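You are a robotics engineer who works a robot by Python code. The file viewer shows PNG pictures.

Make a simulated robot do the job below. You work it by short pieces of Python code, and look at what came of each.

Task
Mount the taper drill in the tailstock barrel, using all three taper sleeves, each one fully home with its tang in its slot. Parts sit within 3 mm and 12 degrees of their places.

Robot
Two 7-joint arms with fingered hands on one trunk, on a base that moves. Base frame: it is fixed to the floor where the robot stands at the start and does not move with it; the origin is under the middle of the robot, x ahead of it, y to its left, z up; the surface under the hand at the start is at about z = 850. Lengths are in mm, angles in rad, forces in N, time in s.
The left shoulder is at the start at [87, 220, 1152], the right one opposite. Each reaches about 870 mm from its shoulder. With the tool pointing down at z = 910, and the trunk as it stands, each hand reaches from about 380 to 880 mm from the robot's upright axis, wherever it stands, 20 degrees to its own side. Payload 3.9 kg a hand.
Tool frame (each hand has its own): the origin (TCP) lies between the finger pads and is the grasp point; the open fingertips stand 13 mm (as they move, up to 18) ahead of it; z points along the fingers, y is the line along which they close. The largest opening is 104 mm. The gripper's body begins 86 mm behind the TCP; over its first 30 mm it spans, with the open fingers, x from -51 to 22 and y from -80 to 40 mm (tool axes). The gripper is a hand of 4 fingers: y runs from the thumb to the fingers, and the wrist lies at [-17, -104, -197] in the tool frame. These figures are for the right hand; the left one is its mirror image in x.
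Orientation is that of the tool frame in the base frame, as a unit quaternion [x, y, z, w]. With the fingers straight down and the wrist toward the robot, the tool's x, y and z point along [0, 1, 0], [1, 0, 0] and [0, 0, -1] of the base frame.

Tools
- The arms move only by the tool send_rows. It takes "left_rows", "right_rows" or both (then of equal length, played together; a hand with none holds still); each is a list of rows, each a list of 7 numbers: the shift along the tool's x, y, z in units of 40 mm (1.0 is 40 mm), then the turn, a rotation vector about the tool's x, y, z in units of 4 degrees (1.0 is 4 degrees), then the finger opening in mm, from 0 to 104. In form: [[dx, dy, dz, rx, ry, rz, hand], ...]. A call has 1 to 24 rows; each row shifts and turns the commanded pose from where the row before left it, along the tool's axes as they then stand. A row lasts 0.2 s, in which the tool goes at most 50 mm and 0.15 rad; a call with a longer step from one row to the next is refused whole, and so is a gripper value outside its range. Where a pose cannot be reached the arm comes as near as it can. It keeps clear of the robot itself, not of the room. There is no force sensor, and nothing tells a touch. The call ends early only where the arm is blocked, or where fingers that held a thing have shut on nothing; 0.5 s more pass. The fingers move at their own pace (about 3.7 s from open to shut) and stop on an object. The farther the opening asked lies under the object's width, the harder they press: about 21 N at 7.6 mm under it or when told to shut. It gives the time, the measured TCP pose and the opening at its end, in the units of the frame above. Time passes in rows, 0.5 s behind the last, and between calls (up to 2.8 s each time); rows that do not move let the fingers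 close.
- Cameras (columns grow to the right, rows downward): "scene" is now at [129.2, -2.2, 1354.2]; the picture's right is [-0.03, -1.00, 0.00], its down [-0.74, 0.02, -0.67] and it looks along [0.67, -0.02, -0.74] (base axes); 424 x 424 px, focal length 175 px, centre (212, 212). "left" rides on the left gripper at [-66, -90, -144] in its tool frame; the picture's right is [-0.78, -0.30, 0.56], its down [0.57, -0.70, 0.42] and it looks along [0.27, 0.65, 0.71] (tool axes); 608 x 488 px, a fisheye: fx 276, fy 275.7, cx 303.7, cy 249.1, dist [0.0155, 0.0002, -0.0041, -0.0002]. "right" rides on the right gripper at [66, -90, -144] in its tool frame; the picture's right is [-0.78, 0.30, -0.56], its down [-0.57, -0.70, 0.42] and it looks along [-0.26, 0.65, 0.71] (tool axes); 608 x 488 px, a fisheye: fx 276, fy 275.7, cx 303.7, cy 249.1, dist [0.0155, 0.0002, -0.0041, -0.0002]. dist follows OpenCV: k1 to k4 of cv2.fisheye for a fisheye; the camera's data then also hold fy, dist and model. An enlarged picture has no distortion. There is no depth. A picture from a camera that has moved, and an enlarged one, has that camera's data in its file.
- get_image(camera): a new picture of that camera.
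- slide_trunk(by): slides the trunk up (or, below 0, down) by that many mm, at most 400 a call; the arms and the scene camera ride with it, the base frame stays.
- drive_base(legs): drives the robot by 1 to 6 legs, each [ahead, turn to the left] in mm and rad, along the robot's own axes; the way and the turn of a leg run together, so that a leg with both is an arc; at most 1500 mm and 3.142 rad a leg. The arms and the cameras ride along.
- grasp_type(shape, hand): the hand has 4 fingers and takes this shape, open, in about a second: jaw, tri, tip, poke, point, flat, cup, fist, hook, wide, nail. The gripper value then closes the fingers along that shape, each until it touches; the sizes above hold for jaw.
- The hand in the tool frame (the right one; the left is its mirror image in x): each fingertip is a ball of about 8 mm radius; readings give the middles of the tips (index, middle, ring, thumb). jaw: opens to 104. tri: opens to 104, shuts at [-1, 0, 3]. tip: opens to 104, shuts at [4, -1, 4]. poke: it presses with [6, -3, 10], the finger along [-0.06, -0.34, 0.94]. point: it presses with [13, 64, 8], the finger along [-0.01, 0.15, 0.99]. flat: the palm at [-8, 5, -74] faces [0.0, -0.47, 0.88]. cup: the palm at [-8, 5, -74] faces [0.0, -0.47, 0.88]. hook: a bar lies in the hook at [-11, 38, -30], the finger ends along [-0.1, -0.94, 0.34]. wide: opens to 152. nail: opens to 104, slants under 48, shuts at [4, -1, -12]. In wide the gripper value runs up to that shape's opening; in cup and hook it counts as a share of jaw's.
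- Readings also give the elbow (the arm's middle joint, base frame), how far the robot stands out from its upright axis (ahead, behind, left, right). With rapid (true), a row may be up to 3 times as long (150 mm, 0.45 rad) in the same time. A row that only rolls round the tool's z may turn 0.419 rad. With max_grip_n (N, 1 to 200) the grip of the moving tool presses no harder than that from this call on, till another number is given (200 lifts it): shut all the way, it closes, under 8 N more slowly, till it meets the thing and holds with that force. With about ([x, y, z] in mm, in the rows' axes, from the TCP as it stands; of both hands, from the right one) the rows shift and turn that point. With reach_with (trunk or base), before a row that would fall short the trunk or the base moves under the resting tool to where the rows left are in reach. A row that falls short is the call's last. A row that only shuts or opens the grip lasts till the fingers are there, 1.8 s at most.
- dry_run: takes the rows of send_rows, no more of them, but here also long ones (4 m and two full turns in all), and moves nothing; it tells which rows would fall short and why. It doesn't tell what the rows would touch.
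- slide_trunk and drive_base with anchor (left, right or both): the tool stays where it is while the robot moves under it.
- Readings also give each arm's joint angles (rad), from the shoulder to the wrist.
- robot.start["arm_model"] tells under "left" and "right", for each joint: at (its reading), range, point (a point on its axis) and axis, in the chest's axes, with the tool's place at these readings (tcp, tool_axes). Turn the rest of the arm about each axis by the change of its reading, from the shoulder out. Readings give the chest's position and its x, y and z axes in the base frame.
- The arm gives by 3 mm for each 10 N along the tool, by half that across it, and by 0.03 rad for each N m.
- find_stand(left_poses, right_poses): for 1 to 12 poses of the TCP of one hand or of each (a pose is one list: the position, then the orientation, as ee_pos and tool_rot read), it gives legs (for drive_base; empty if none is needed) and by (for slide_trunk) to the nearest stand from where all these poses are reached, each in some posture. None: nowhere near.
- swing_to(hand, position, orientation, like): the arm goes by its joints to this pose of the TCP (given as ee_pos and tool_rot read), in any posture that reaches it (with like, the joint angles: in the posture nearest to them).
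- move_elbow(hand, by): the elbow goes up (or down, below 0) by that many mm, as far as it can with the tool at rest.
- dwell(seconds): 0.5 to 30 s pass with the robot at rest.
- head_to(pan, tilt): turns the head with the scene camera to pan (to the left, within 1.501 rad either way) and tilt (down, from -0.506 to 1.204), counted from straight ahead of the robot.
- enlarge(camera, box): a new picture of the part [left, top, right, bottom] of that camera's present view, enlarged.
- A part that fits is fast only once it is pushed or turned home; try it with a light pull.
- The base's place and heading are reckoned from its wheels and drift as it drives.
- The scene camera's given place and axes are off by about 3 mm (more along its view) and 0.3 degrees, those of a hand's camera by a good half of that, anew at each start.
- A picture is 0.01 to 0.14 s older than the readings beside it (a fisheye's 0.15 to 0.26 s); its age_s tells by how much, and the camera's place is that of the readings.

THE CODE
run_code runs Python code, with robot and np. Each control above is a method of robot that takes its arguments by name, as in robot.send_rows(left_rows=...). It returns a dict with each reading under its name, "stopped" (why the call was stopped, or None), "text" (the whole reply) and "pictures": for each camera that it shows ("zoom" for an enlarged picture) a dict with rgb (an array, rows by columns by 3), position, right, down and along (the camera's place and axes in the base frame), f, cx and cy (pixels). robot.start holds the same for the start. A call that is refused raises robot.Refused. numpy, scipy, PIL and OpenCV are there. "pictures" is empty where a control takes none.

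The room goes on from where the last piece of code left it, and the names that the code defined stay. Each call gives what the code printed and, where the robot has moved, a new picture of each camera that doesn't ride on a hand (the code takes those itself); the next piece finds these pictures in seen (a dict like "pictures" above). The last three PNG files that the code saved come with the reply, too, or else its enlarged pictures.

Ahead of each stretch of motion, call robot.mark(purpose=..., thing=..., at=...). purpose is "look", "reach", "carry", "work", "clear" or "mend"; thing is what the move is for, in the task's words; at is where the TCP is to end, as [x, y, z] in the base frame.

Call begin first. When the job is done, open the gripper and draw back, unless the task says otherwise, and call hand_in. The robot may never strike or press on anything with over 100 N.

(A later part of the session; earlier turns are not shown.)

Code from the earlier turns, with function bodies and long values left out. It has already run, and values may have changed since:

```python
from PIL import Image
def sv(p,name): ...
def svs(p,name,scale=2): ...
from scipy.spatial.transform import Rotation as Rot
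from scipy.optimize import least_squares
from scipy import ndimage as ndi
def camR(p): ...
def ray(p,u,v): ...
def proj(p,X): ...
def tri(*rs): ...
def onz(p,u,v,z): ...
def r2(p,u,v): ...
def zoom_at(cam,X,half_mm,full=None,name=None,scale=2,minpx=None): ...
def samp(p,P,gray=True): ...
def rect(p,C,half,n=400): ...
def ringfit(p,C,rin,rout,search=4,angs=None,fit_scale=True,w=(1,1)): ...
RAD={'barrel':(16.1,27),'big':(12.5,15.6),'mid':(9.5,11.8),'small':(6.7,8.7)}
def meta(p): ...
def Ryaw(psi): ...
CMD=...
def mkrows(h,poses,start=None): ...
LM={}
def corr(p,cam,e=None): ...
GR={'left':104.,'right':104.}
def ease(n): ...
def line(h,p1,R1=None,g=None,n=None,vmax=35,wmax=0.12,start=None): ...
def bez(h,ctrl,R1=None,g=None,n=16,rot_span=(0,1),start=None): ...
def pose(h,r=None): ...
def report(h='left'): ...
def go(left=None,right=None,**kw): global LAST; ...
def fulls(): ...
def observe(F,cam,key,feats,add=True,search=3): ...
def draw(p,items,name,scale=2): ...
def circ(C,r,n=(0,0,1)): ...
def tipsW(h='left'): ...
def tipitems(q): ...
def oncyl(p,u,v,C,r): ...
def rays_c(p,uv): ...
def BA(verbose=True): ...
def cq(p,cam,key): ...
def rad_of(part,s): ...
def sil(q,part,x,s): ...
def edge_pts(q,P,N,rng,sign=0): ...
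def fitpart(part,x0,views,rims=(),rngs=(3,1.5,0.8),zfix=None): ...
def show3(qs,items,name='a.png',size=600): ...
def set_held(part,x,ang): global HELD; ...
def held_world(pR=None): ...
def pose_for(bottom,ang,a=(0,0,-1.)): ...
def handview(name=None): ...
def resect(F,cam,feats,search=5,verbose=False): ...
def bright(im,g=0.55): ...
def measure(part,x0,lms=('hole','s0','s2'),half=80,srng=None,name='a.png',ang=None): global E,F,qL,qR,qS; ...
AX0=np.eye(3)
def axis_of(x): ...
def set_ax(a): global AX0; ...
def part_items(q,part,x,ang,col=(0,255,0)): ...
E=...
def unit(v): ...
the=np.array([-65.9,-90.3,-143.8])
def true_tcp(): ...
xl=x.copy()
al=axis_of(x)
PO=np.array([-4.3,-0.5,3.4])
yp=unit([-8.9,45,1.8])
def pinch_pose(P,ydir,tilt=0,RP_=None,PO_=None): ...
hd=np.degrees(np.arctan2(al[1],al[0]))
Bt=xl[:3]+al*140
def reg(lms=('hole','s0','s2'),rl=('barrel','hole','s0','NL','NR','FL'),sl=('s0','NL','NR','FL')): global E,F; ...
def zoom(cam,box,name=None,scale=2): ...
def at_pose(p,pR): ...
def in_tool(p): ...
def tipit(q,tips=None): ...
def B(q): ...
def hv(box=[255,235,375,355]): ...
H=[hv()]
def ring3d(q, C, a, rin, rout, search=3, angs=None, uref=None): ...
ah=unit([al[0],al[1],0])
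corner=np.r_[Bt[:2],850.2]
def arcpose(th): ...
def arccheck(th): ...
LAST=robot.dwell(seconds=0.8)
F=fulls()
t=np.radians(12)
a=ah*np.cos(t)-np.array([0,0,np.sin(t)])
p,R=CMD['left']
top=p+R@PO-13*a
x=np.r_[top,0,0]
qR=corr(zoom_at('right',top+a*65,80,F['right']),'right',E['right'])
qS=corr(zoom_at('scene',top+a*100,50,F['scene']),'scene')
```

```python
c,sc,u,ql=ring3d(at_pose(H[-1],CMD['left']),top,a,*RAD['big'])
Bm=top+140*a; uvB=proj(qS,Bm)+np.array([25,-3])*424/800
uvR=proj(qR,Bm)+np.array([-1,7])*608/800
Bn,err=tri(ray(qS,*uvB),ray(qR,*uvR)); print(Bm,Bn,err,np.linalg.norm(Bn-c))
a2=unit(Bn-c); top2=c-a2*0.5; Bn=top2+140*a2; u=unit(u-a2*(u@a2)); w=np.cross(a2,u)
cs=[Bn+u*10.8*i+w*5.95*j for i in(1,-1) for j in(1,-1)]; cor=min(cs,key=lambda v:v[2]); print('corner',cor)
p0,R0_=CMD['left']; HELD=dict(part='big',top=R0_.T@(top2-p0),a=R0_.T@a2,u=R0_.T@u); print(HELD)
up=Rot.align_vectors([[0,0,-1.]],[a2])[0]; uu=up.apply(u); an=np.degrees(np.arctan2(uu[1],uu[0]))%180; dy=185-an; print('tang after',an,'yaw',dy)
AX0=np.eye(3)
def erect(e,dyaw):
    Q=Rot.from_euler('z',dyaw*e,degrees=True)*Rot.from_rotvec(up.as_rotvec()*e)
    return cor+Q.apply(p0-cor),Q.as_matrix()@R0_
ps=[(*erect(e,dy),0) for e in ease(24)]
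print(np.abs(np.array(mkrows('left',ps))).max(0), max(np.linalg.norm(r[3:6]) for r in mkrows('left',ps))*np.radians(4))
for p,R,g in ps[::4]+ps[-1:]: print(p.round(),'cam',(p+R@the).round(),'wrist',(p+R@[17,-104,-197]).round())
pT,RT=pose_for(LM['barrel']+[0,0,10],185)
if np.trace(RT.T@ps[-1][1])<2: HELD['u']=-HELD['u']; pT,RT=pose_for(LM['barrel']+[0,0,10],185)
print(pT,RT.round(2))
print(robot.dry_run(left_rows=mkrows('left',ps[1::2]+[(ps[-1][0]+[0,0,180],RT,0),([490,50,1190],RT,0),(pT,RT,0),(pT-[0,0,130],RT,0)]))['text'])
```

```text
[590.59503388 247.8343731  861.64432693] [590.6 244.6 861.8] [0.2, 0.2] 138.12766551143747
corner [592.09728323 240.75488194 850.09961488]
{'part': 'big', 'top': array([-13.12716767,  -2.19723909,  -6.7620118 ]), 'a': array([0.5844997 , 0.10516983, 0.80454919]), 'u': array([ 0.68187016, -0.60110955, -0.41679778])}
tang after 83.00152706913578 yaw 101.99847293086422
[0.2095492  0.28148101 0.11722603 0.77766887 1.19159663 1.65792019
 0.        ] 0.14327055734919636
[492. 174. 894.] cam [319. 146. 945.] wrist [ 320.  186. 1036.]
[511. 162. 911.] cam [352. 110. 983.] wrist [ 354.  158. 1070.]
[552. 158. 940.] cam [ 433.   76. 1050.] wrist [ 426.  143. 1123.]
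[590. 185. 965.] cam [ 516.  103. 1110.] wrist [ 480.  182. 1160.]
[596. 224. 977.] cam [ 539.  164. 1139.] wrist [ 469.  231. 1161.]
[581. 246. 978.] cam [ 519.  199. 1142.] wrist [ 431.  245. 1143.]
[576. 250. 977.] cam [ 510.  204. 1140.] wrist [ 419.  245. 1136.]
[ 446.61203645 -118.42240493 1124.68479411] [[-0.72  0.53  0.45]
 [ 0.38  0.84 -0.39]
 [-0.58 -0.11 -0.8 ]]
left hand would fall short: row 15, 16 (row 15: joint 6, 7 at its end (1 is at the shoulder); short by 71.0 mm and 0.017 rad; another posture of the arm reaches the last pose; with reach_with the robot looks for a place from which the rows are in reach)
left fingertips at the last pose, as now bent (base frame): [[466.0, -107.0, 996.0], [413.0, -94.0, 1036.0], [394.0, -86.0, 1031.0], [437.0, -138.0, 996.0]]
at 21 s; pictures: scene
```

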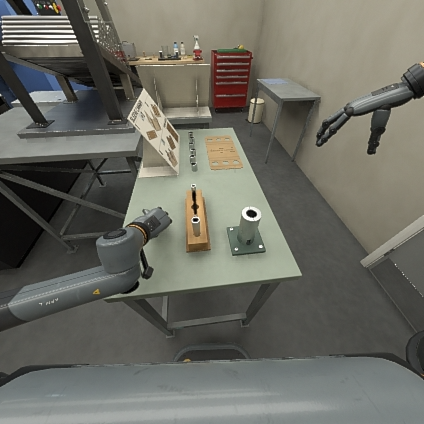

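```python
AM=robot.start['arm_model']['left']; rng=np.array(AM['range'])
def fk(q,dz=0):
    R=np.eye(3); t=np.zeros(3); pts=[]
    for i in range(7):
        Ri=Rot.from_rotvec(np.array(AM['axis'][i])*(q[i]-AM['at'][i])).as_matrix(); pi=np.array(AM['point'][i])
        pts.append(R@pi+t); t=t+R@(pi-Ri@pi); R=R@Ri
    ch=np.array(LAST['chest position'])+[0,0,dz]
    return R@AM['tcp']+t+ch,R@np.array(AM['tool_axes']).T,np.array(pts)+ch
q0=np.array(LAST['left_joint angles']); print(q0,fk(q0)[0],LAST['left_ee_pos'],LAST['left_elbow'])
def ik(p,R,q,dz=0,wc=0.02):
    mid=rng.mean(1); hw=(rng[:,1]-rng[:,0])/2
    def res(v):
        pp,RR,_=fk(v,dz); return np.r_[(pp-p)/5,Rot.from_matrix(RR@R.T).as_rotvec()*40,(v-q)*0.05,((v-mid)/hw)**6*0.3]
    s=least_squares(res,np.clip(q,rng[:,0]+1e-3,rng[:,1]-1e-3),bounds=(rng[:,0],rng[:,1])); return s.x,np.linalg.norm(s.fun[:6])*5
for dyaw,ang in((dy,185),(dy-180,5)):
    pT,RT=pose_for(LM['barrel']+[0,0,10],ang)
    for dz in(0,150,300):
        q=q0.copy(); out=[]
        seq=[erect(e,dyaw if dyaw>0 else -20) for e in(.25,.5,.75,1)]+[(np.array([590,240,1150.]),erect(1,dyaw if dyaw>0 else -40)[1]),(np.array([490,50,1190.]),RT),(pT,RT),(pT-[0,0,130],RT)]
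        for p,R in seq:
            q,er=ik(p,R,q,dz); out.append((q.round(2),round(er,1),fk(q,dz)[2][3].round()))
        print(round(dyaw),dz,[o[1] for o in out]); print('   ',out[3],out[-2],out[-1],sep='\n    ')
```

```text
[ 0.284  1.267 -0.913  2.464 -0.143 -1.042  0.569] [493.18955047 175.20567405 894.67030816] [491.9, 174.7, 893.6] [145.6, 486.9, 1047.0]
102 0 [np.float64(0.0), np.float64(0.0), np.float64(0.0), np.float64(0.0), np.float64(0.0), np.float64(0.0), np.float64(7.6), np.float64(33.4)]
   
    (array([ 0.33,  1.05, -0.4 ,  2.3 ,  0.45, -1.54,  2.11]), np.float64(0.0), array([ 175.,  462., 1012.]))
    (array([ 2.97,  0.44, -2.01,  2.08,  2.08, -1.  ,  3.  ]), np.float64(7.6), array([ 138.,  139., 1458.]))
    (array([ 2.97,  0.07, -2.13,  2.02,  2.23, -0.71,  3.  ]), np.float64(33.4), array([ 138.,   45., 1414.]))
102 150 [np.float64(0.0), np.float64(0.0), np.float64(0.0), np.float64(0.0), np.float64(0.0), np.float64(0.0), np.float64(0.1), np.float64(0.0)]
   
    (array([ 0.03,  0.59, -0.39,  2.06, -0.03, -1.29,  1.87]), np.float64(0.0), array([ 109.,  374., 1049.]))
    (array([ 0.33, -0.35, -1.  ,  1.83, -0.77, -2.  ,  1.96]), np.float64(0.1), array([ 164.,   94., 1050.]))
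    (array([ 0.14, -0.18, -1.09,  1.72, -0.75, -1.73,  2.19]), np.float64(0.0), array([ 122.,  144., 1019.]))
102 300 [np.float64(0.0), np.float64(0.0), np.float64(0.0), np.float64(0.0), np.float64(0.0), np.float64(0.0), np.float64(0.0), np.float64(0.0)]
   
    (array([-0.07,  0.29, -0.34,  1.64, -0.31, -0.87,  1.81]), np.float64(0.0), array([  78.,  295., 1163.]))
    (array([ 0.12, -0.16, -1.09,  1.69, -0.75, -1.69,  2.22]), np.float64(0.0), array([ 118.,  149., 1167.]))
    (array([ 0.08, -0.1 , -1.11,  1.38, -0.76, -1.42,  2.48]), np.float64(0.0), array([ 107.,  167., 1162.]))
-78 0 [np.float64(0.0), np.float64(0.0), np.float64(0.0), np.float64(0.0), np.float64(14.5), np.float64(12.9), np.float64(0.1), np.float64(0.0)]
   
    (array([ 1.28,  0.92, -0.99,  0.87,  2.22, -1.71, -0.6 ]), np.float64(0.0), array([ 335.,  376., 1150.]))
    (array([ 1.89,  0.12, -1.14,  0.63,  2.48, -1.99, -0.68]), np.float64(0.1), array([ 352.,  110., 1244.]))
    (array([ 1.67,  0.13, -1.23,  0.82,  2.36, -1.8 , -0.76]), np.float64(0.0), array([ 369.,  131., 1179.]))
-78 150 [np.float64(0.0), np.float64(0.0), np.float64(0.0), np.float64(0.0), np.float64(0.0), np.float64(0.0), np.float64(0.0), np.float64(0.1)]
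   
    (array([ 1.15,  0.61, -0.85,  0.45,  1.94, -1.67, -0.89]), np.float64(0.0), array([ 356.,  312., 1234.]))
    (array([ 1.64,  0.11, -1.24,  0.81,  2.34, -1.78, -0.78]), np.float64(0.0), array([ 369.,  129., 1320.]))
    (array([ 1.45, -0.14, -1.21,  0.46,  2.06, -1.76, -1.01]), np.float64(0.1), array([ 341.,   81., 1250.]))
-78 300 [np.float64(0.0), np.float64(0.0), np.float64(0.0), np.float64(35.8), np.float64(3.2), np.float64(0.0), np.float64(2.2), np.float64(33.5)]
   
    (array([ 0.96,  0.45, -0.57,  0.36,  1.59, -1.44, -1.06]), np.float64(35.8), array([ 338.,  289., 1322.]))
    (array([ 1.36, -0.24, -0.85,  0.37,  1.64, -1.82, -1.05]), np.float64(2.2), array([ 327.,   67., 1383.]))
    (array([ 1.17, -0.25, -1.01,  0.36,  1.59, -1.56, -1.17]), np.float64(33.5), array([ 311.,   77., 1332.]))
at 21 s; pictures: none, as the robot has not moved
```

```python
dyaw=15
ps=[(*erect(e,dyaw),0) for e in ease(24)]
xe,ane=held_world(ps[-1][:2]); print(xe,ane)
pre=pinch_pose(xe[:3]-[0,0,13],0)
d=robot.dry_run(left_rows=mkrows('left',ps[1::2]+[(*pre,0),(pre[0]+[0,0,180],pre[1],0),(*pinch_pose([490,50,1190],-60),0),(*pinch_pose([452,-123,1130],-93),0),(*pinch_pose([452,-123,995],-93),0)])); print(d['text'])
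for p,R,g in ps[::4]+ps[-1:]: print(p.round(),'cam',(p+R@the).round(),'wrist',(p+R@[17,-104,-197]).round())
if d['text'].startswith('every row'):
    robot.mark(purpose='mend',thing='large taper sleeve',at=[float(v) for v in ps[-1][0]])
    go(ps)
    H.append(hv()); Image.fromarray(bright(np.hstack([z['rgb'] for z in H[-2:]]),.7)).save('b.png')
    F=fulls(); svs(F['left'],'c.png',1.3)
    E={'right':resect(F,'right',['barrel','hole','s0','NL','NR','FL']),'scene':resect(F,'scene',['s0','NL','NR','FL'],2)}
    qL=at_pose(handview(),CMD['left']); qR=corr(zoom_at('right',xe[:3]-[0,0,65],80,F['right']),'right',E['right']); qS=corr(zoom_at('scene',xe[:3]-[0,0,65],80,F['scene']),'scene',E['scene'])
    show3([qL,qR,qS],lambda q:part_items(q,'big',xe,ane))
```

```text
[ 5.96486002e+02  2.52277974e+02  9.90099615e+02 -2.19531970e-13
 -4.03160737e-14] 98.00152706913579
every row is in reach
left fingertips at the last pose, as now bent (base frame): [[451.0, -143.0, 997.0], [468.0, -117.0, 1057.0], [486.0, -111.0, 1064.0], [454.0, -101.0, 996.0]]
[491. 175. 894.] cam [319. 148. 945.] wrist [ 319.  188. 1036.]
[499. 177. 911.] cam [334. 151. 983.] wrist [ 344.  198. 1070.]
[519. 185. 940.] cam [ 375.  167. 1050.] wrist [ 400.  229. 1123.]
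[548. 205. 965.] cam [ 438.  208. 1110.] wrist [ 474.  286. 1160.]
[577. 232. 977.] cam [ 501.  264. 1139.] wrist [ 540.  353. 1161.]
[596. 252. 978.] cam [ 542.  309. 1142.] wrist [ 578.  401. 1143.]
[600. 258. 977.] cam [ 551.  321. 1140.] wrist [ 587.  414. 1136.]
left t 22.0 pos [500.1 177.  915.4] err [-100.32  -80.69  -61.36] rot err deg [ 47.19 -49.73 -11.61] grip 13.2 tips [[-8.1, 11.1, 2.4], [11.0, -4.1, -48.6], [29.9, -7.2, -56.9], [-0.2, -11.6, 2.1]] stopped stopped in row 6 (left hand): the held thing left the tool; the commanded pose is now the measured one
clock: 22.0
left_ee_pos: [500.1, 177.0, 915.4]
left_tool_rot: [0.876, 0.396, 0.272, -0.047]
left_grip_width: 13.2
left_shape: tip
left_fingertips: [[-8.1, 11.1, 2.4], [11.0, -4.1, -48.6], [29.9, -7.2, -56.9], [-0.2, -11.6, 2.1]]
left_joint angles: [0.37, 1.332, -0.803, 2.492, 0.22, -1.037, 0.56]
left_elbow: [156.6, 491.6, 1076.1]
right_ee_pos: [549.5, -361.2, 1136.9]
right_tool_rot: [0.242, 0.97, -0.002, 0.001]
right_grip_width: 103.8
right_shape: jaw
right_fingertips: [[11.2, 58.8, 3.6], [-11.8, 60.1, 3.8], [-35.1, 60.2, -0.1], [0.4, -60.2, 0.9]]
right_joint angles: [0.965, 1.52, -0.417, 1.59, 2.091, -1.545, -0.627]
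right_elbow: [193.6, -488.6, 1192.0]
left joints allow a turn about the tool's z of: [4.538, -2.269]
trunk travel left (down, up): [-597.0, 343.0]
robot x, y, heading: [4.6, -1.4, 0.006]
stands out: [622.0, 235.0, 559.0, 551.0]
chest position: [1.4, -0.5, 1144.7]
chest axes: [[1.0, 0.0, -0.0003], [0.0, 1.0, 0.0001], [0.0003, -0.0001, 1.0]]
head pan, tilt: [-0.028, 0.834]
stopped in row 6 (left hand): the held thing left the tool; the commanded pose is now the measured one
resect right [-0.97 -0.08 -0.17 -1.28 -0.66 -2.52] {'barrel': 0.6, 'hole': 0.1, 's0': 0.2, 'NL': 0.2, 'NR': 0.6, 'FL': 0.2}
resect scene [-0.01  0.02 -0.01 -0.03 -0.06  0.05] {'s0': 0.4, 'NL': 0.3, 'NR': 0.3, 'FL': 0.2}
at 22 s; pictures: scene, b.png, c.png, a.png
```

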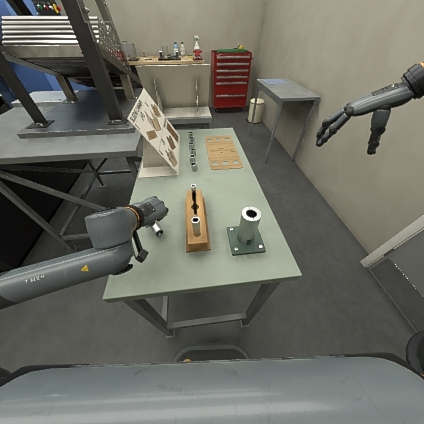

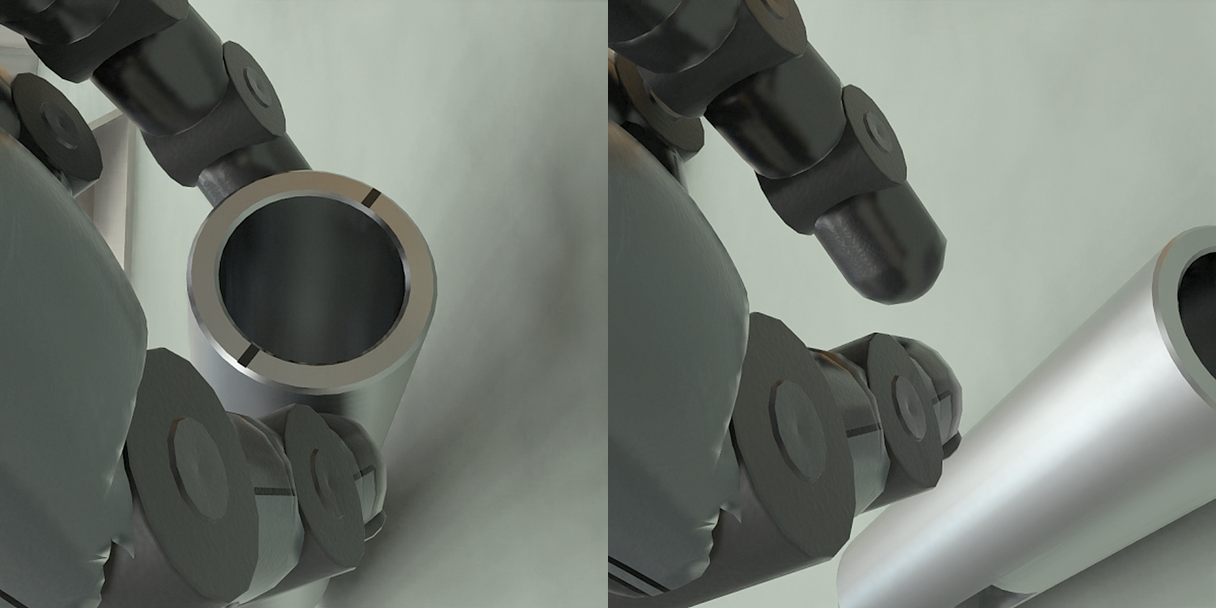

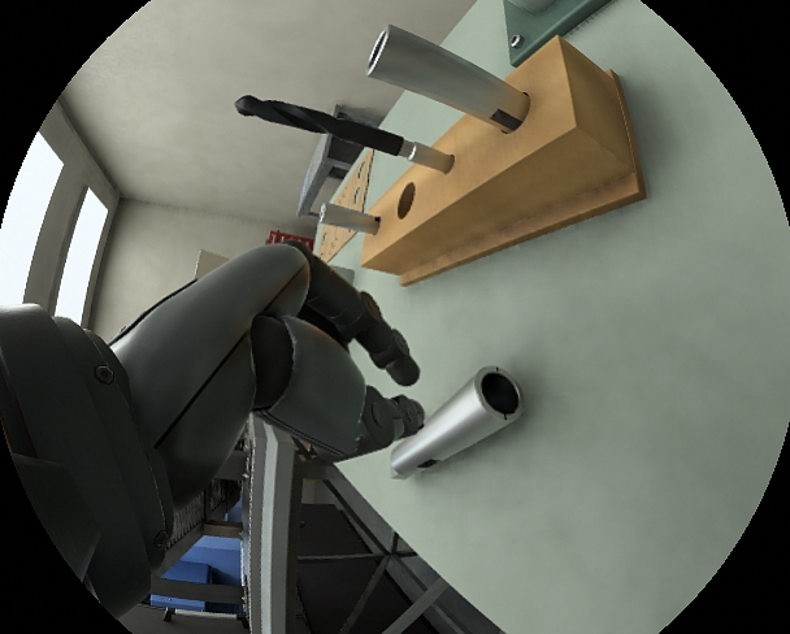

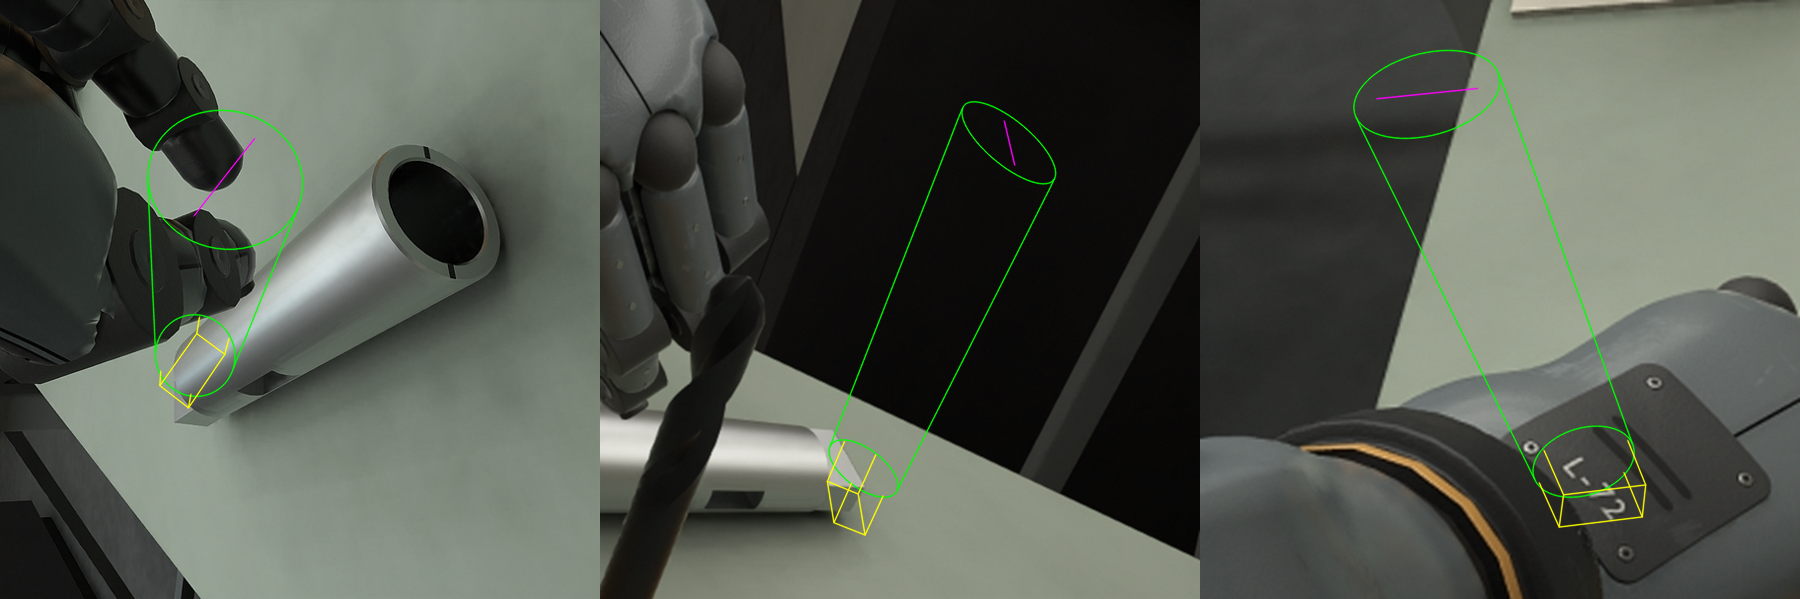

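```python
pr,Rr=pose('left')
for e in(0.12,0.135,0.15):
    p,R=erect(e,15); print(e,(pr-p).round(1),np.degrees(Rot.from_matrix(Rr@R.T).as_rotvec()).round(2))
CMD['left']=[pr,Rr]
F=fulls()
E={'left':resect(F,'left',['hole','FL'],verbose=True),'right':resect(F,'right',['barrel','hole','s0','NL','NR','FL']),'scene':resect(F,'scene',['s0','NL','NR','FL'],2)}
pt,Rt=true_tcp(); print(pt,pr)
qL=corr(handview(),'left',E['left'])
qS=corr(zoom_at('scene',[480,165,866],50,F['scene']),'scene',E['scene'])
qR=corr(zoom_at('right',[532,205,866],85,F['right']),'right',E['right'])
m=onz(qL,437*608/600,212*608/600,865.8); print(m)
set_ax(al); x=np.r_[m,0,0]
show3([qL,qR,qS],lambda q:part_items(q,'big',x,117))
```

```text
0.12 [-0.1 -0.1  2.8] [-0.43  0.44 -0.08]
0.135 [-1.4 -0.5  0.6] [ 0.28 -0.5  -0.3 ]
0.15 [-2.7 -1.  -1.7] [ 0.99 -1.44 -0.53]
left hole [ 0.64 -0.68  0.  ] 0.997 63
left FL [-0.83  1.33  0.  ] 1.024 67
resect left [ 0.17  0.49 -0.37 -0.36  2.04 -6.03] {'hole': 0.4, 'FL': 0.4}
resect right [-0.98 -0.09 -0.17 -1.28 -0.66 -2.52] {'barrel': 0.6, 'hole': 0.1, 's0': 0.2, 'NL': 0.2, 'NR': 0.6, 'FL': 0.2}
resect scene [-0.01  0.02 -0.01 -0.03 -0.06  0.05] {'s0': 0.5, 'NL': 0.3, 'NR': 0.3, 'FL': 0.2}
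[500.25927545 177.47946448 914.11990343] [500.1 177.  915.4]
[478.59603024 169.45070721 865.8       ]
at 22 s; pictures: a.png
```

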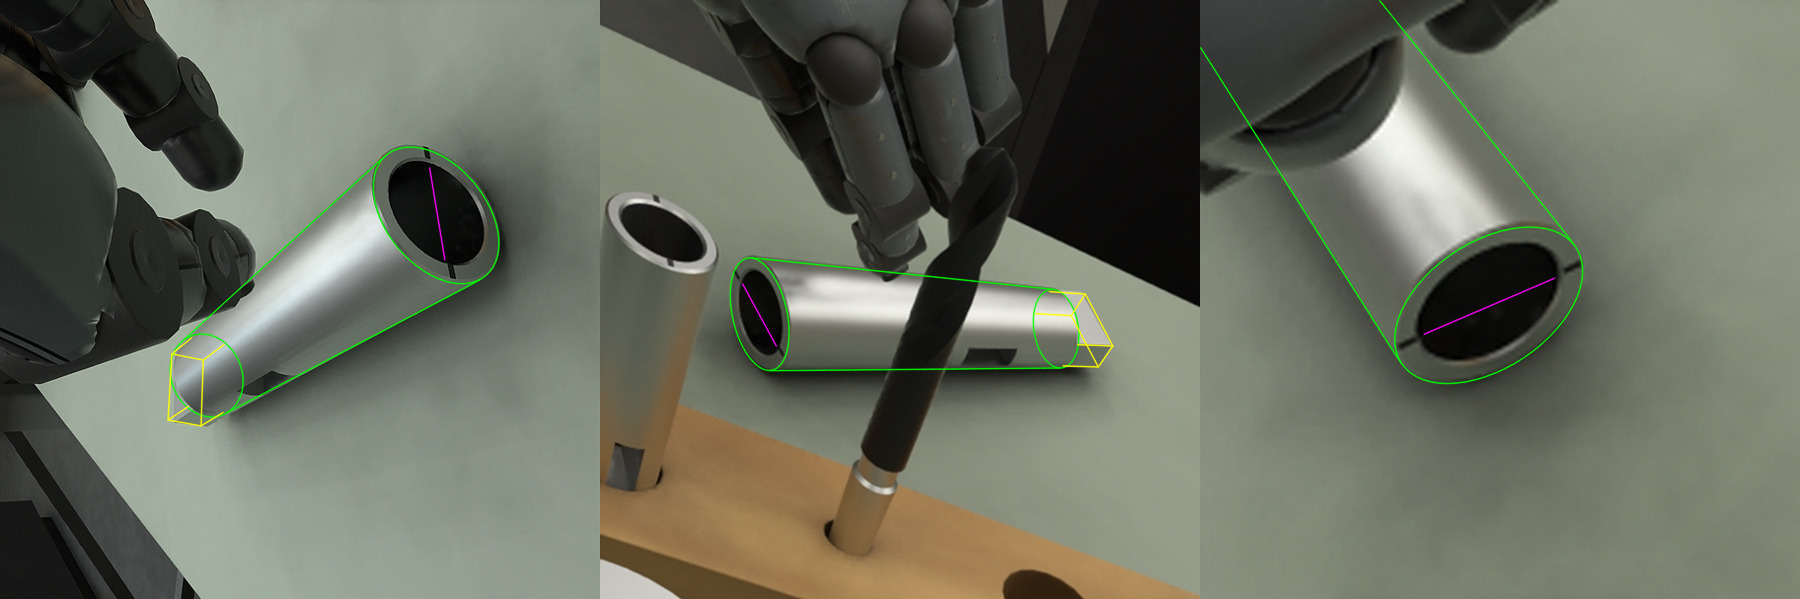

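```python
c1,sc,u1,ql=ring3d(qS,m,al,*RAD['big'],angs=np.arange(0,360,3)); c2,sc2,u2,ql2=ring3d(qL,m,al,*RAD['big']); print(c1,sc,c2,sc2)
ss=np.linspace(5,118,30)
x=fitpart('big',[*m,0,0],[(qL,ss),(qR,ss),(qS,np.linspace(3,30,8))],[(qS,c1),(qL,c2)],rngs=(2,1.2,.8))
xl=x.copy(); al=axis_of(x); set_ax(al); xl[3:]=0; hd=np.degrees(np.arctan2(al[1],al[0])); print(hd,np.degrees(np.arcsin(al[2])))
Rg=Ryaw(hd-90); G=xl[:3]+al*18; G[2]=865.35
pg=G+[0,0,-4.5+3.35]; print(pg)
CMD['left'][0]=(pt+pr)/2
ps=bez('left',[pg+[0,0,45],pg+[0,0,9]],Rg,g=52,n=12,rot_span=(0,0.85))
d=robot.dry_run(left_rows=mkrows('left',ps)); print(d['text'])
robot.mark(purpose='mend',thing='large taper sleeve',at=[float(v) for v in pg])
LAST=robot.grasp_type(shape='tri',hand='left'); report(); GR['left']=104
go(ps,max_grip_n=200)
F=fulls()
E={'left':resect(F,'left',['hole','FL','NL'],verbose=True),'right':resect(F,'right',['barrel','hole','s0','NL','NR','FL'])}
print(true_tcp()[0]-CMD['left'][0])
z=zoom('left',[245,225,395,375]); q=at_pose(z,CMD['left']); qt=in_tool(z)
qt['rgb']=draw(B(q),part_items(q,'big',xl,117),None,1)
draw(qt,tipit(qt,[[-9.8,33.4,4.1],[11,34,3.6],[0,-35,2.5]]),'a.png',1.6)
print(ring3d(q,xl[:3],al,*RAD['big']),xl)
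qS=corr(zoom_at('scene',G+[0,0,10],70,F['scene']),'scene'); pc,Rc=CMD['left']
draw(B(qS),part_items(qS,'big',xl,117)+[(circ(pc+Rc@t,7.2,pc-qS['position']),(255,0,0)) for t in np.array([[-9.8,33.4,4.1],[11,34,3.6],[0,-35,2.5]])],'b.png',2);
```

```text
[478.67024063 169.38723519 866.78545717] 0.9616894808558731 [478.81631067 169.15093009 865.7611567 ] 0.9763268040245637
big top [478.2  169.14 866.35] tilt mrad [-8.2 -0.5] bottom [590.4  252.77 862.26] dr 0.18 [(21, 27), (28, 30), (24, 27), (22, 25), (1, 4), (7, 8)]
36.699721720712 -1.6739081782287752
[492.62558416 179.88781357 864.2       ]
every row is in reach
left fingertips at the last pose, as now bent (base frame): [[492.0, 168.0, 869.0], [500.0, 189.0, 918.0], [513.0, 204.0, 927.0], [487.0, 188.0, 870.0]]
left t 23.2 pos [500.1 177.  915.4] err [-0.08 -0.24  0.64] rot err deg [0. 0. 0.] grip 92.6 tips [[-12.2, 54.5, 4.6], [11.7, 55.1, 4.9], [30.0, -6.6, -54.7], [0.6, -55.6, 2.1]] stopped None
left t 26.1 pos [494.  180.4 872.8] err [ 1.37  0.51 -0.4 ] rot err deg [ 0.04 -0.11  0.03] grip 51.7 tips [[-10.2, 33.4, 3.5], [11.4, 34.2, 4.4], [30.0, -6.6, -54.7], [-0.5, -35.7, 2.6]] stopped None
left hole [ 1.7  -1.52  0.  ] 1.004 70
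left FL [0.45 1.7  0.  ] 0.992 1
left NL [0.26 0.06 0.  ] 1.228 88
resect left [ 0.51  0.46  0.24 -0.67  0.67  0.13] {'hole': 0.0}
resect right [-0.96 -0.   -0.33 -1.27 -0.45 -2.57] {'barrel': 0.6, 'hole': 0.2, 's0': 0.2, 'NL': 0.1, 'NR': 0.6, 'FL': 0.2}
[ 0.61055074  0.00283663 -0.45456484]
(array([477.57345976, 170.10036506, 868.90597837]), np.float64(0.9939086390819241), array([-0.59807148,  0.80020766, -0.04447707]), np.float64(17.778975771290565)) [478.19972894 169.13522147 866.35114901   0.           0.        ]
at 26 s; pictures: scene, a.png, b.png
```

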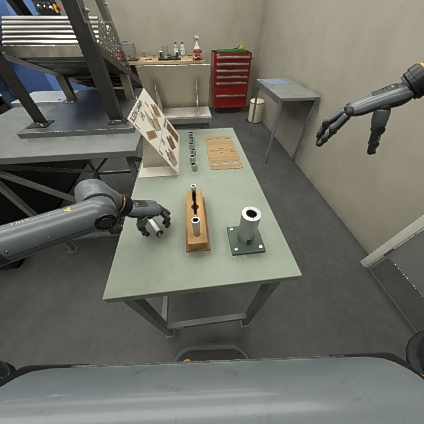

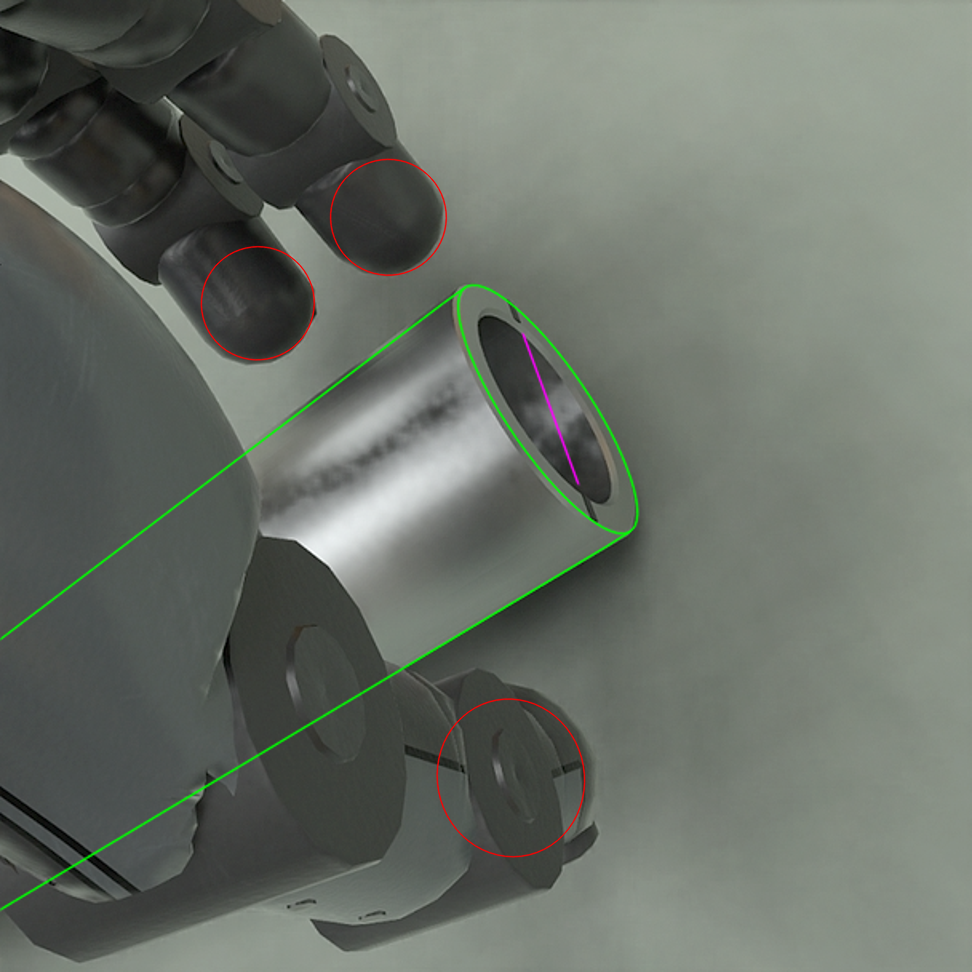

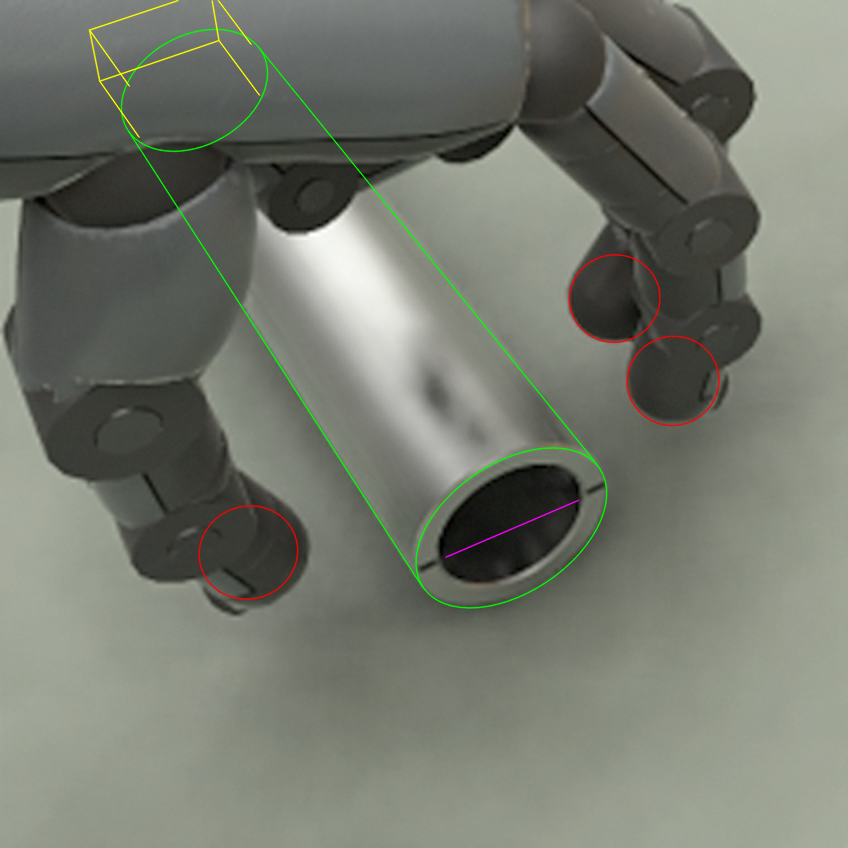

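```python
ps=line('left',pg+[0,0,0.3],g=44,n=3); ps+=[(ps[-1][0],Rg,0)]
go(ps)
def look3(C,half=60):
    F=fulls()
    a=zoom('left',[245,225,395,375]); b=zoom_at('scene',C,half,F['scene']); c=zoom_at('right',C,half,F['right'])
    return [a,b,c]
def strip(zs,s=560): return bright(np.hstack([np.array(Image.fromarray(z['rgb']).resize((s,s),Image.BICUBIC)) for z in zs]),.7)
V1=look3(G+[0,0,10])
LAST=robot.dwell(seconds=1.5); report()
V2=look3(G+[0,0,10])
Image.fromarray(np.vstack([strip(V1),strip(V2)])).save('a.png')
```

```text
left t 28.5 pos [493.5 181.3 864.2] err [ 0.87  1.41 -0.3 ] rot err deg [ 0.11 -0.33  0.03] grip 21.3 tips [[-8.3, 10.9, 1.5], [10.9, 10.1, 0.1], [29.5, -7.4, -60.7], [-1.8, -6.6, -1.0]] stopped None
left t 30.0 pos [493.1 181.3 864.3] err [ 0.47  1.41 -0.2 ] rot err deg [ 0.14 -0.43  0.13] grip 12.2 tips [[-7.4, 9.7, 2.0], [10.5, 5.5, 0.4], [29.9, -3.7, -64.0], [-0.7, -7.0, 0.1]] stopped None
at 30 s; pictures: scene, a.png
```

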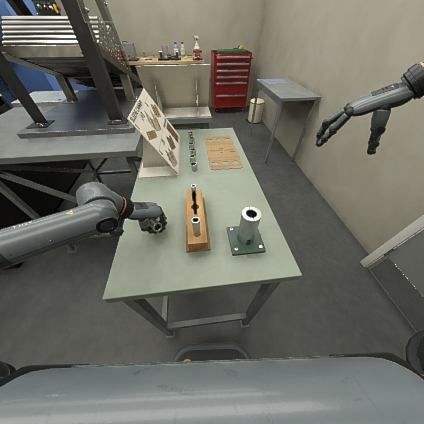

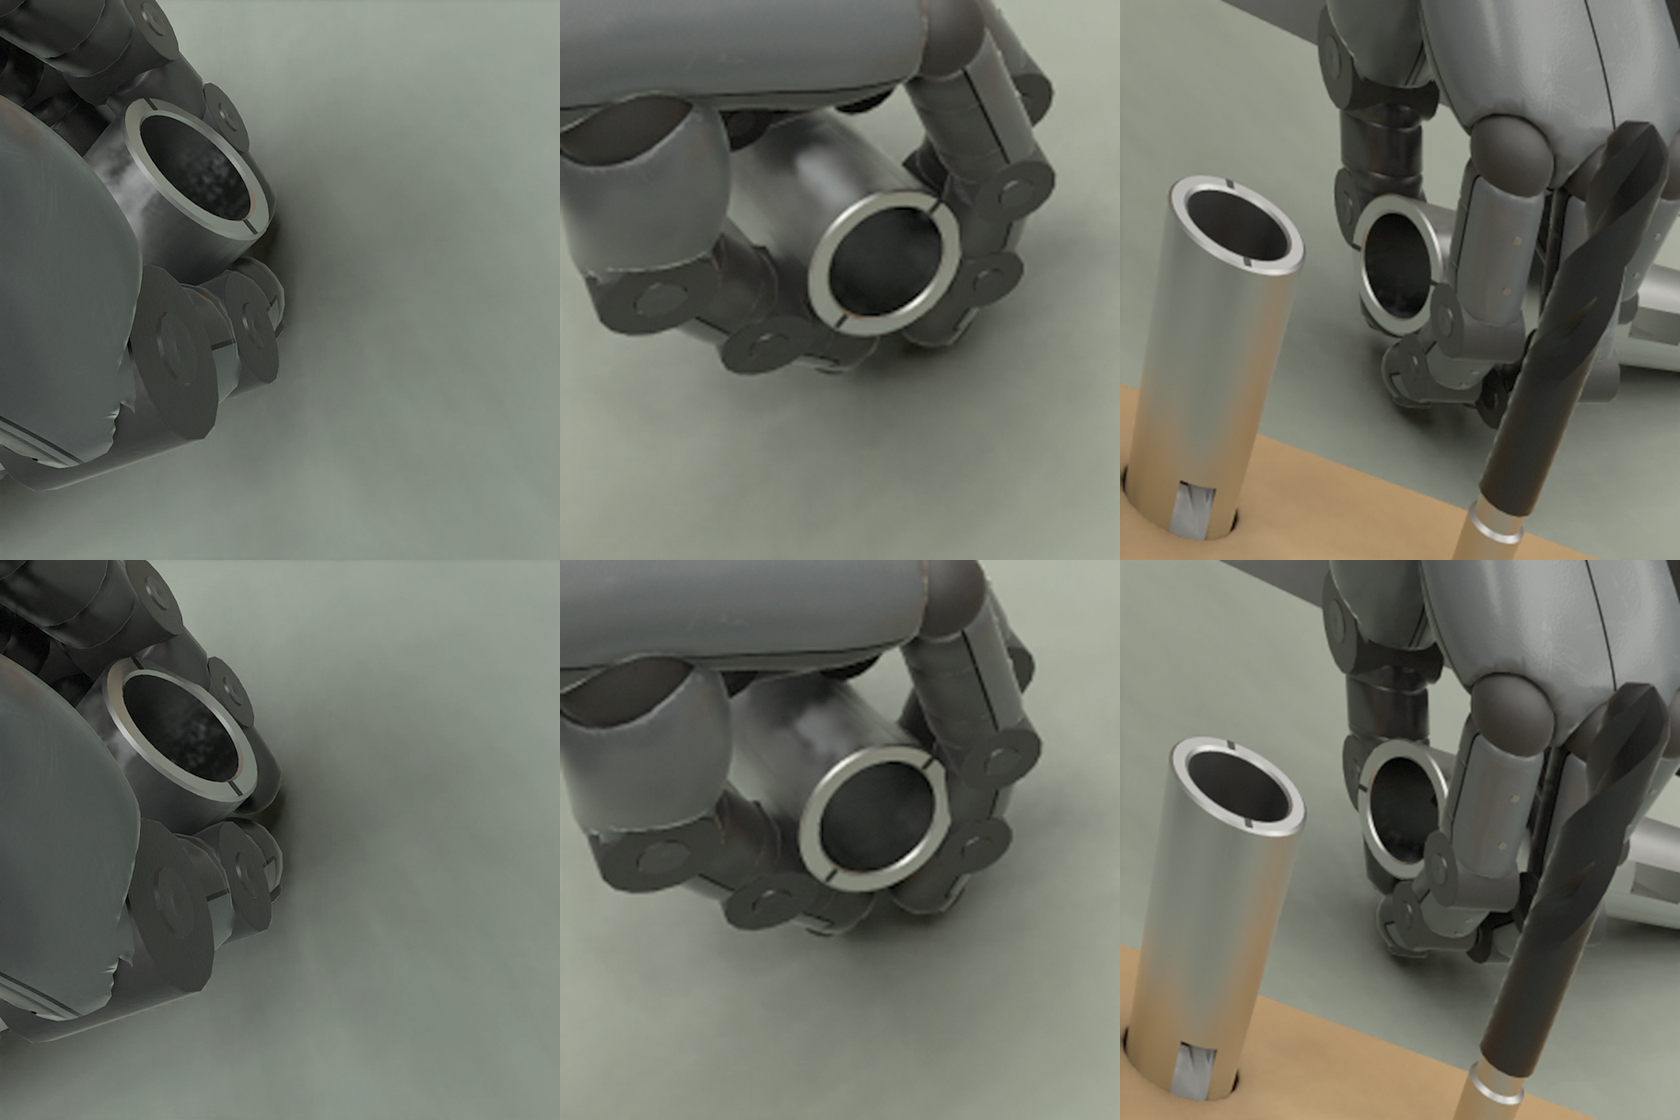

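```python
F=fulls()
E={'left':resect(F,'left',['hole']),'right':resect(F,'right',['barrel','hole','s0','NL','NR','FL']),'scene':resect(F,'scene',['s0','NL','NR','FL'],2)}
q1=at_pose(V2[0],CMD['left']); q2=corr(V2[1],'scene',E['scene']); q3=corr(V2[2],'right',E['right'])
m,err=tri(ray(q1,181*608/560,170*608/560),ray(q2,316*424/560,257*424/560),ray(q3,284*608/560,249*608/560)); print(m,err)
t=xl[:3]+al*140; set_ax(t-m)
qR=corr(zoom_at('right',(m+t)/2,85,F['right']),'right',E['right']); qS=corr(zoom_at('scene',(m+t)/2,90,F['scene']),'scene',E['scene'])
x=np.r_[m,0,0]
p,R=CMD['left']; print('tool frame top',R.T@(m-p),'axis',R.T@axis_of(x))
show3([B(q1),B(qR),B(qS)],lambda q:part_items(q,'big',x,150))
z=zoom_at('scene',m+axis_of(x)*20+[0,0,8],45,F['scene']); svs(B(z),'b.png',2.2)
```

```text
resect left [ 0.23  0.3   0.16 -0.44  0.32  0.04] {'hole': 0.0}
resect right [-0.9  -0.18 -0.23 -1.24 -0.61 -2.72] {'barrel': 0.6, 'hole': 0.2, 's0': 0.1, 'NL': 0.1, 'NR': 0.6, 'FL': 0.2}
resect scene [ 0.    0.02 -0.01 -0.04  0.01  0.03] {'s0': 0.4, 'NL': 0.2, 'NR': 0.2, 'FL': 0.3}
[484.3 170.3 893.3] [0.5, 0.5, 0.4]
tool frame top [-12.40515593   2.7117572  -28.8       ] axis [ 0.97414905 -0.01966204  0.22504898]
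at 30 s; pictures: a.png, b.png
```

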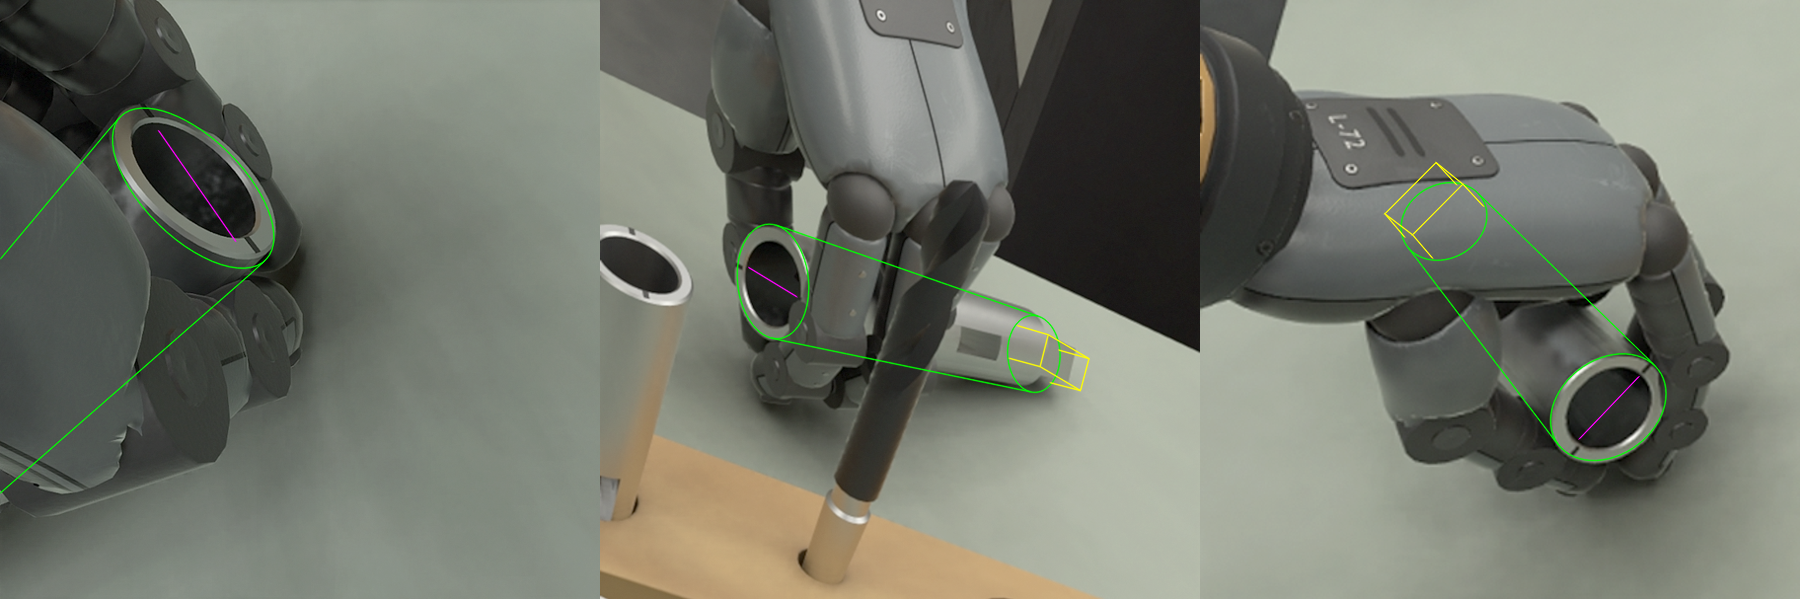

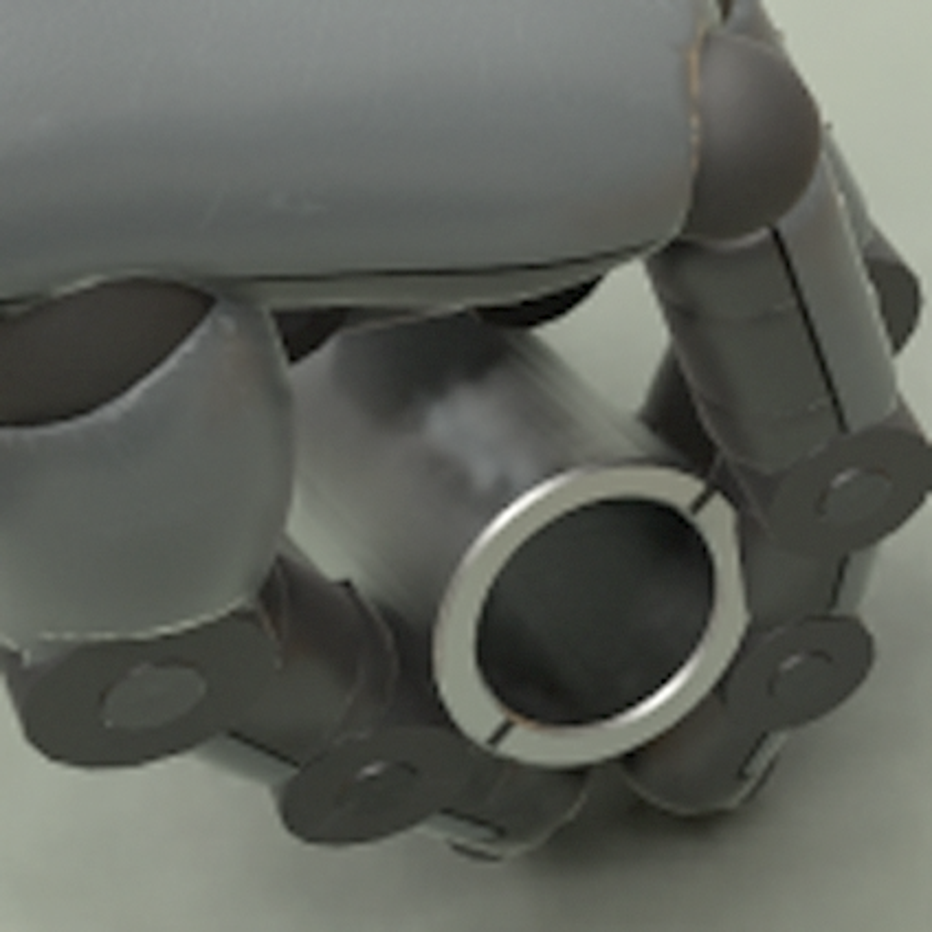

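```python
ah=unit([al[0],al[1],0]); p0=CMD['left'][0].copy()
robot.mark(purpose='mend',thing='large taper sleeve',at=[float(v) for v in p0+ah*62])
go([(p0,Rg,g) for g in(14,18,22,26,30,34,38,43,48,54)])
def lying(m0,a0,ang,name='a.png'):
    global F,E,qL,qR,qS
    F=fulls()
    E={'right':resect(F,'right',['barrel','hole','s0','NL','NR','FL']),'scene':resect(F,'scene',['s0','NL','NR','FL'],2)}
    qL=at_pose(zoom('left',[245,195,445,395]),CMD['left'])
    qS=corr(zoom_at('scene',m0+a0*20,55,F['scene']),'scene',E['scene'])
    qR=corr(zoom_at('right',m0+a0*70,85,F['right']),'right',E['right'])
    set_ax(a0); c1,sc,u1,ql=ring3d(qS,m0,a0,*RAD['big'],search=6); d=c1-qS['position']; c1=qS['position']+d*(866.1-qS['position'][2])/d[2]; uu=AX0.T@u1; ang=np.degrees(np.arctan2(uu[1],uu[0]))%180; print(c1,sc,ql,'roll',ang)
    x=fitpart('big',[*c1,0,0],[(qL,np.linspace(3,35,12)),(qR,np.linspace(65,120,20)),(qS,np.linspace(3,55,12))],[(qS,c1)],rngs=(3,1.5,.8),zfix=866.1)
    show3([B(qL),B(qR),B(qS)],lambda q:part_items(q,'big',x,ang),name)
    return x,axis_of(x),ang
x,a,ang=lying(xl[:3]+ah*2,al,117)
```

```text
left t 33.4 pos [493.1 181.  864.6] err [0.47 1.11 0.1 ] rot err deg [-0.04 -0.25 -0.08] grip 53.0 tips [[-10.4, 33.9, 3.9], [10.7, 34.0, 3.7], [30.3, -7.1, -53.9], [0.3, -35.3, 3.0]] stopped None
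resect right [-0.92 -0.15 -0.22 -1.21 -0.57 -2.59] {'barrel': 0.6, 'hole': 0.1, 's0': 0.1, 'NL': 0.2, 'NR': 0.6, 'FL': 0.2}
resect scene [-0.01  0.03 -0.02 -0.1  -0.05  0.05] {'s0': 0.5, 'NL': 0.2, 'NR': 0.4, 'FL': 0.3}
[477.24789848 170.41049082 866.1       ] 0.9673888273523568 36.68920868722922 roll 139.25000000000003
big top [477.26 170.4  866.1 ] tilt mrad [-9.2 18.7] bottom [587.74 256.32 862.54] dr 0.24 [(6, 10), (0, 10), (16, 19), (9, 13), (11, 12), (12, 12)]
at 33 s; pictures: scene, a.png
```

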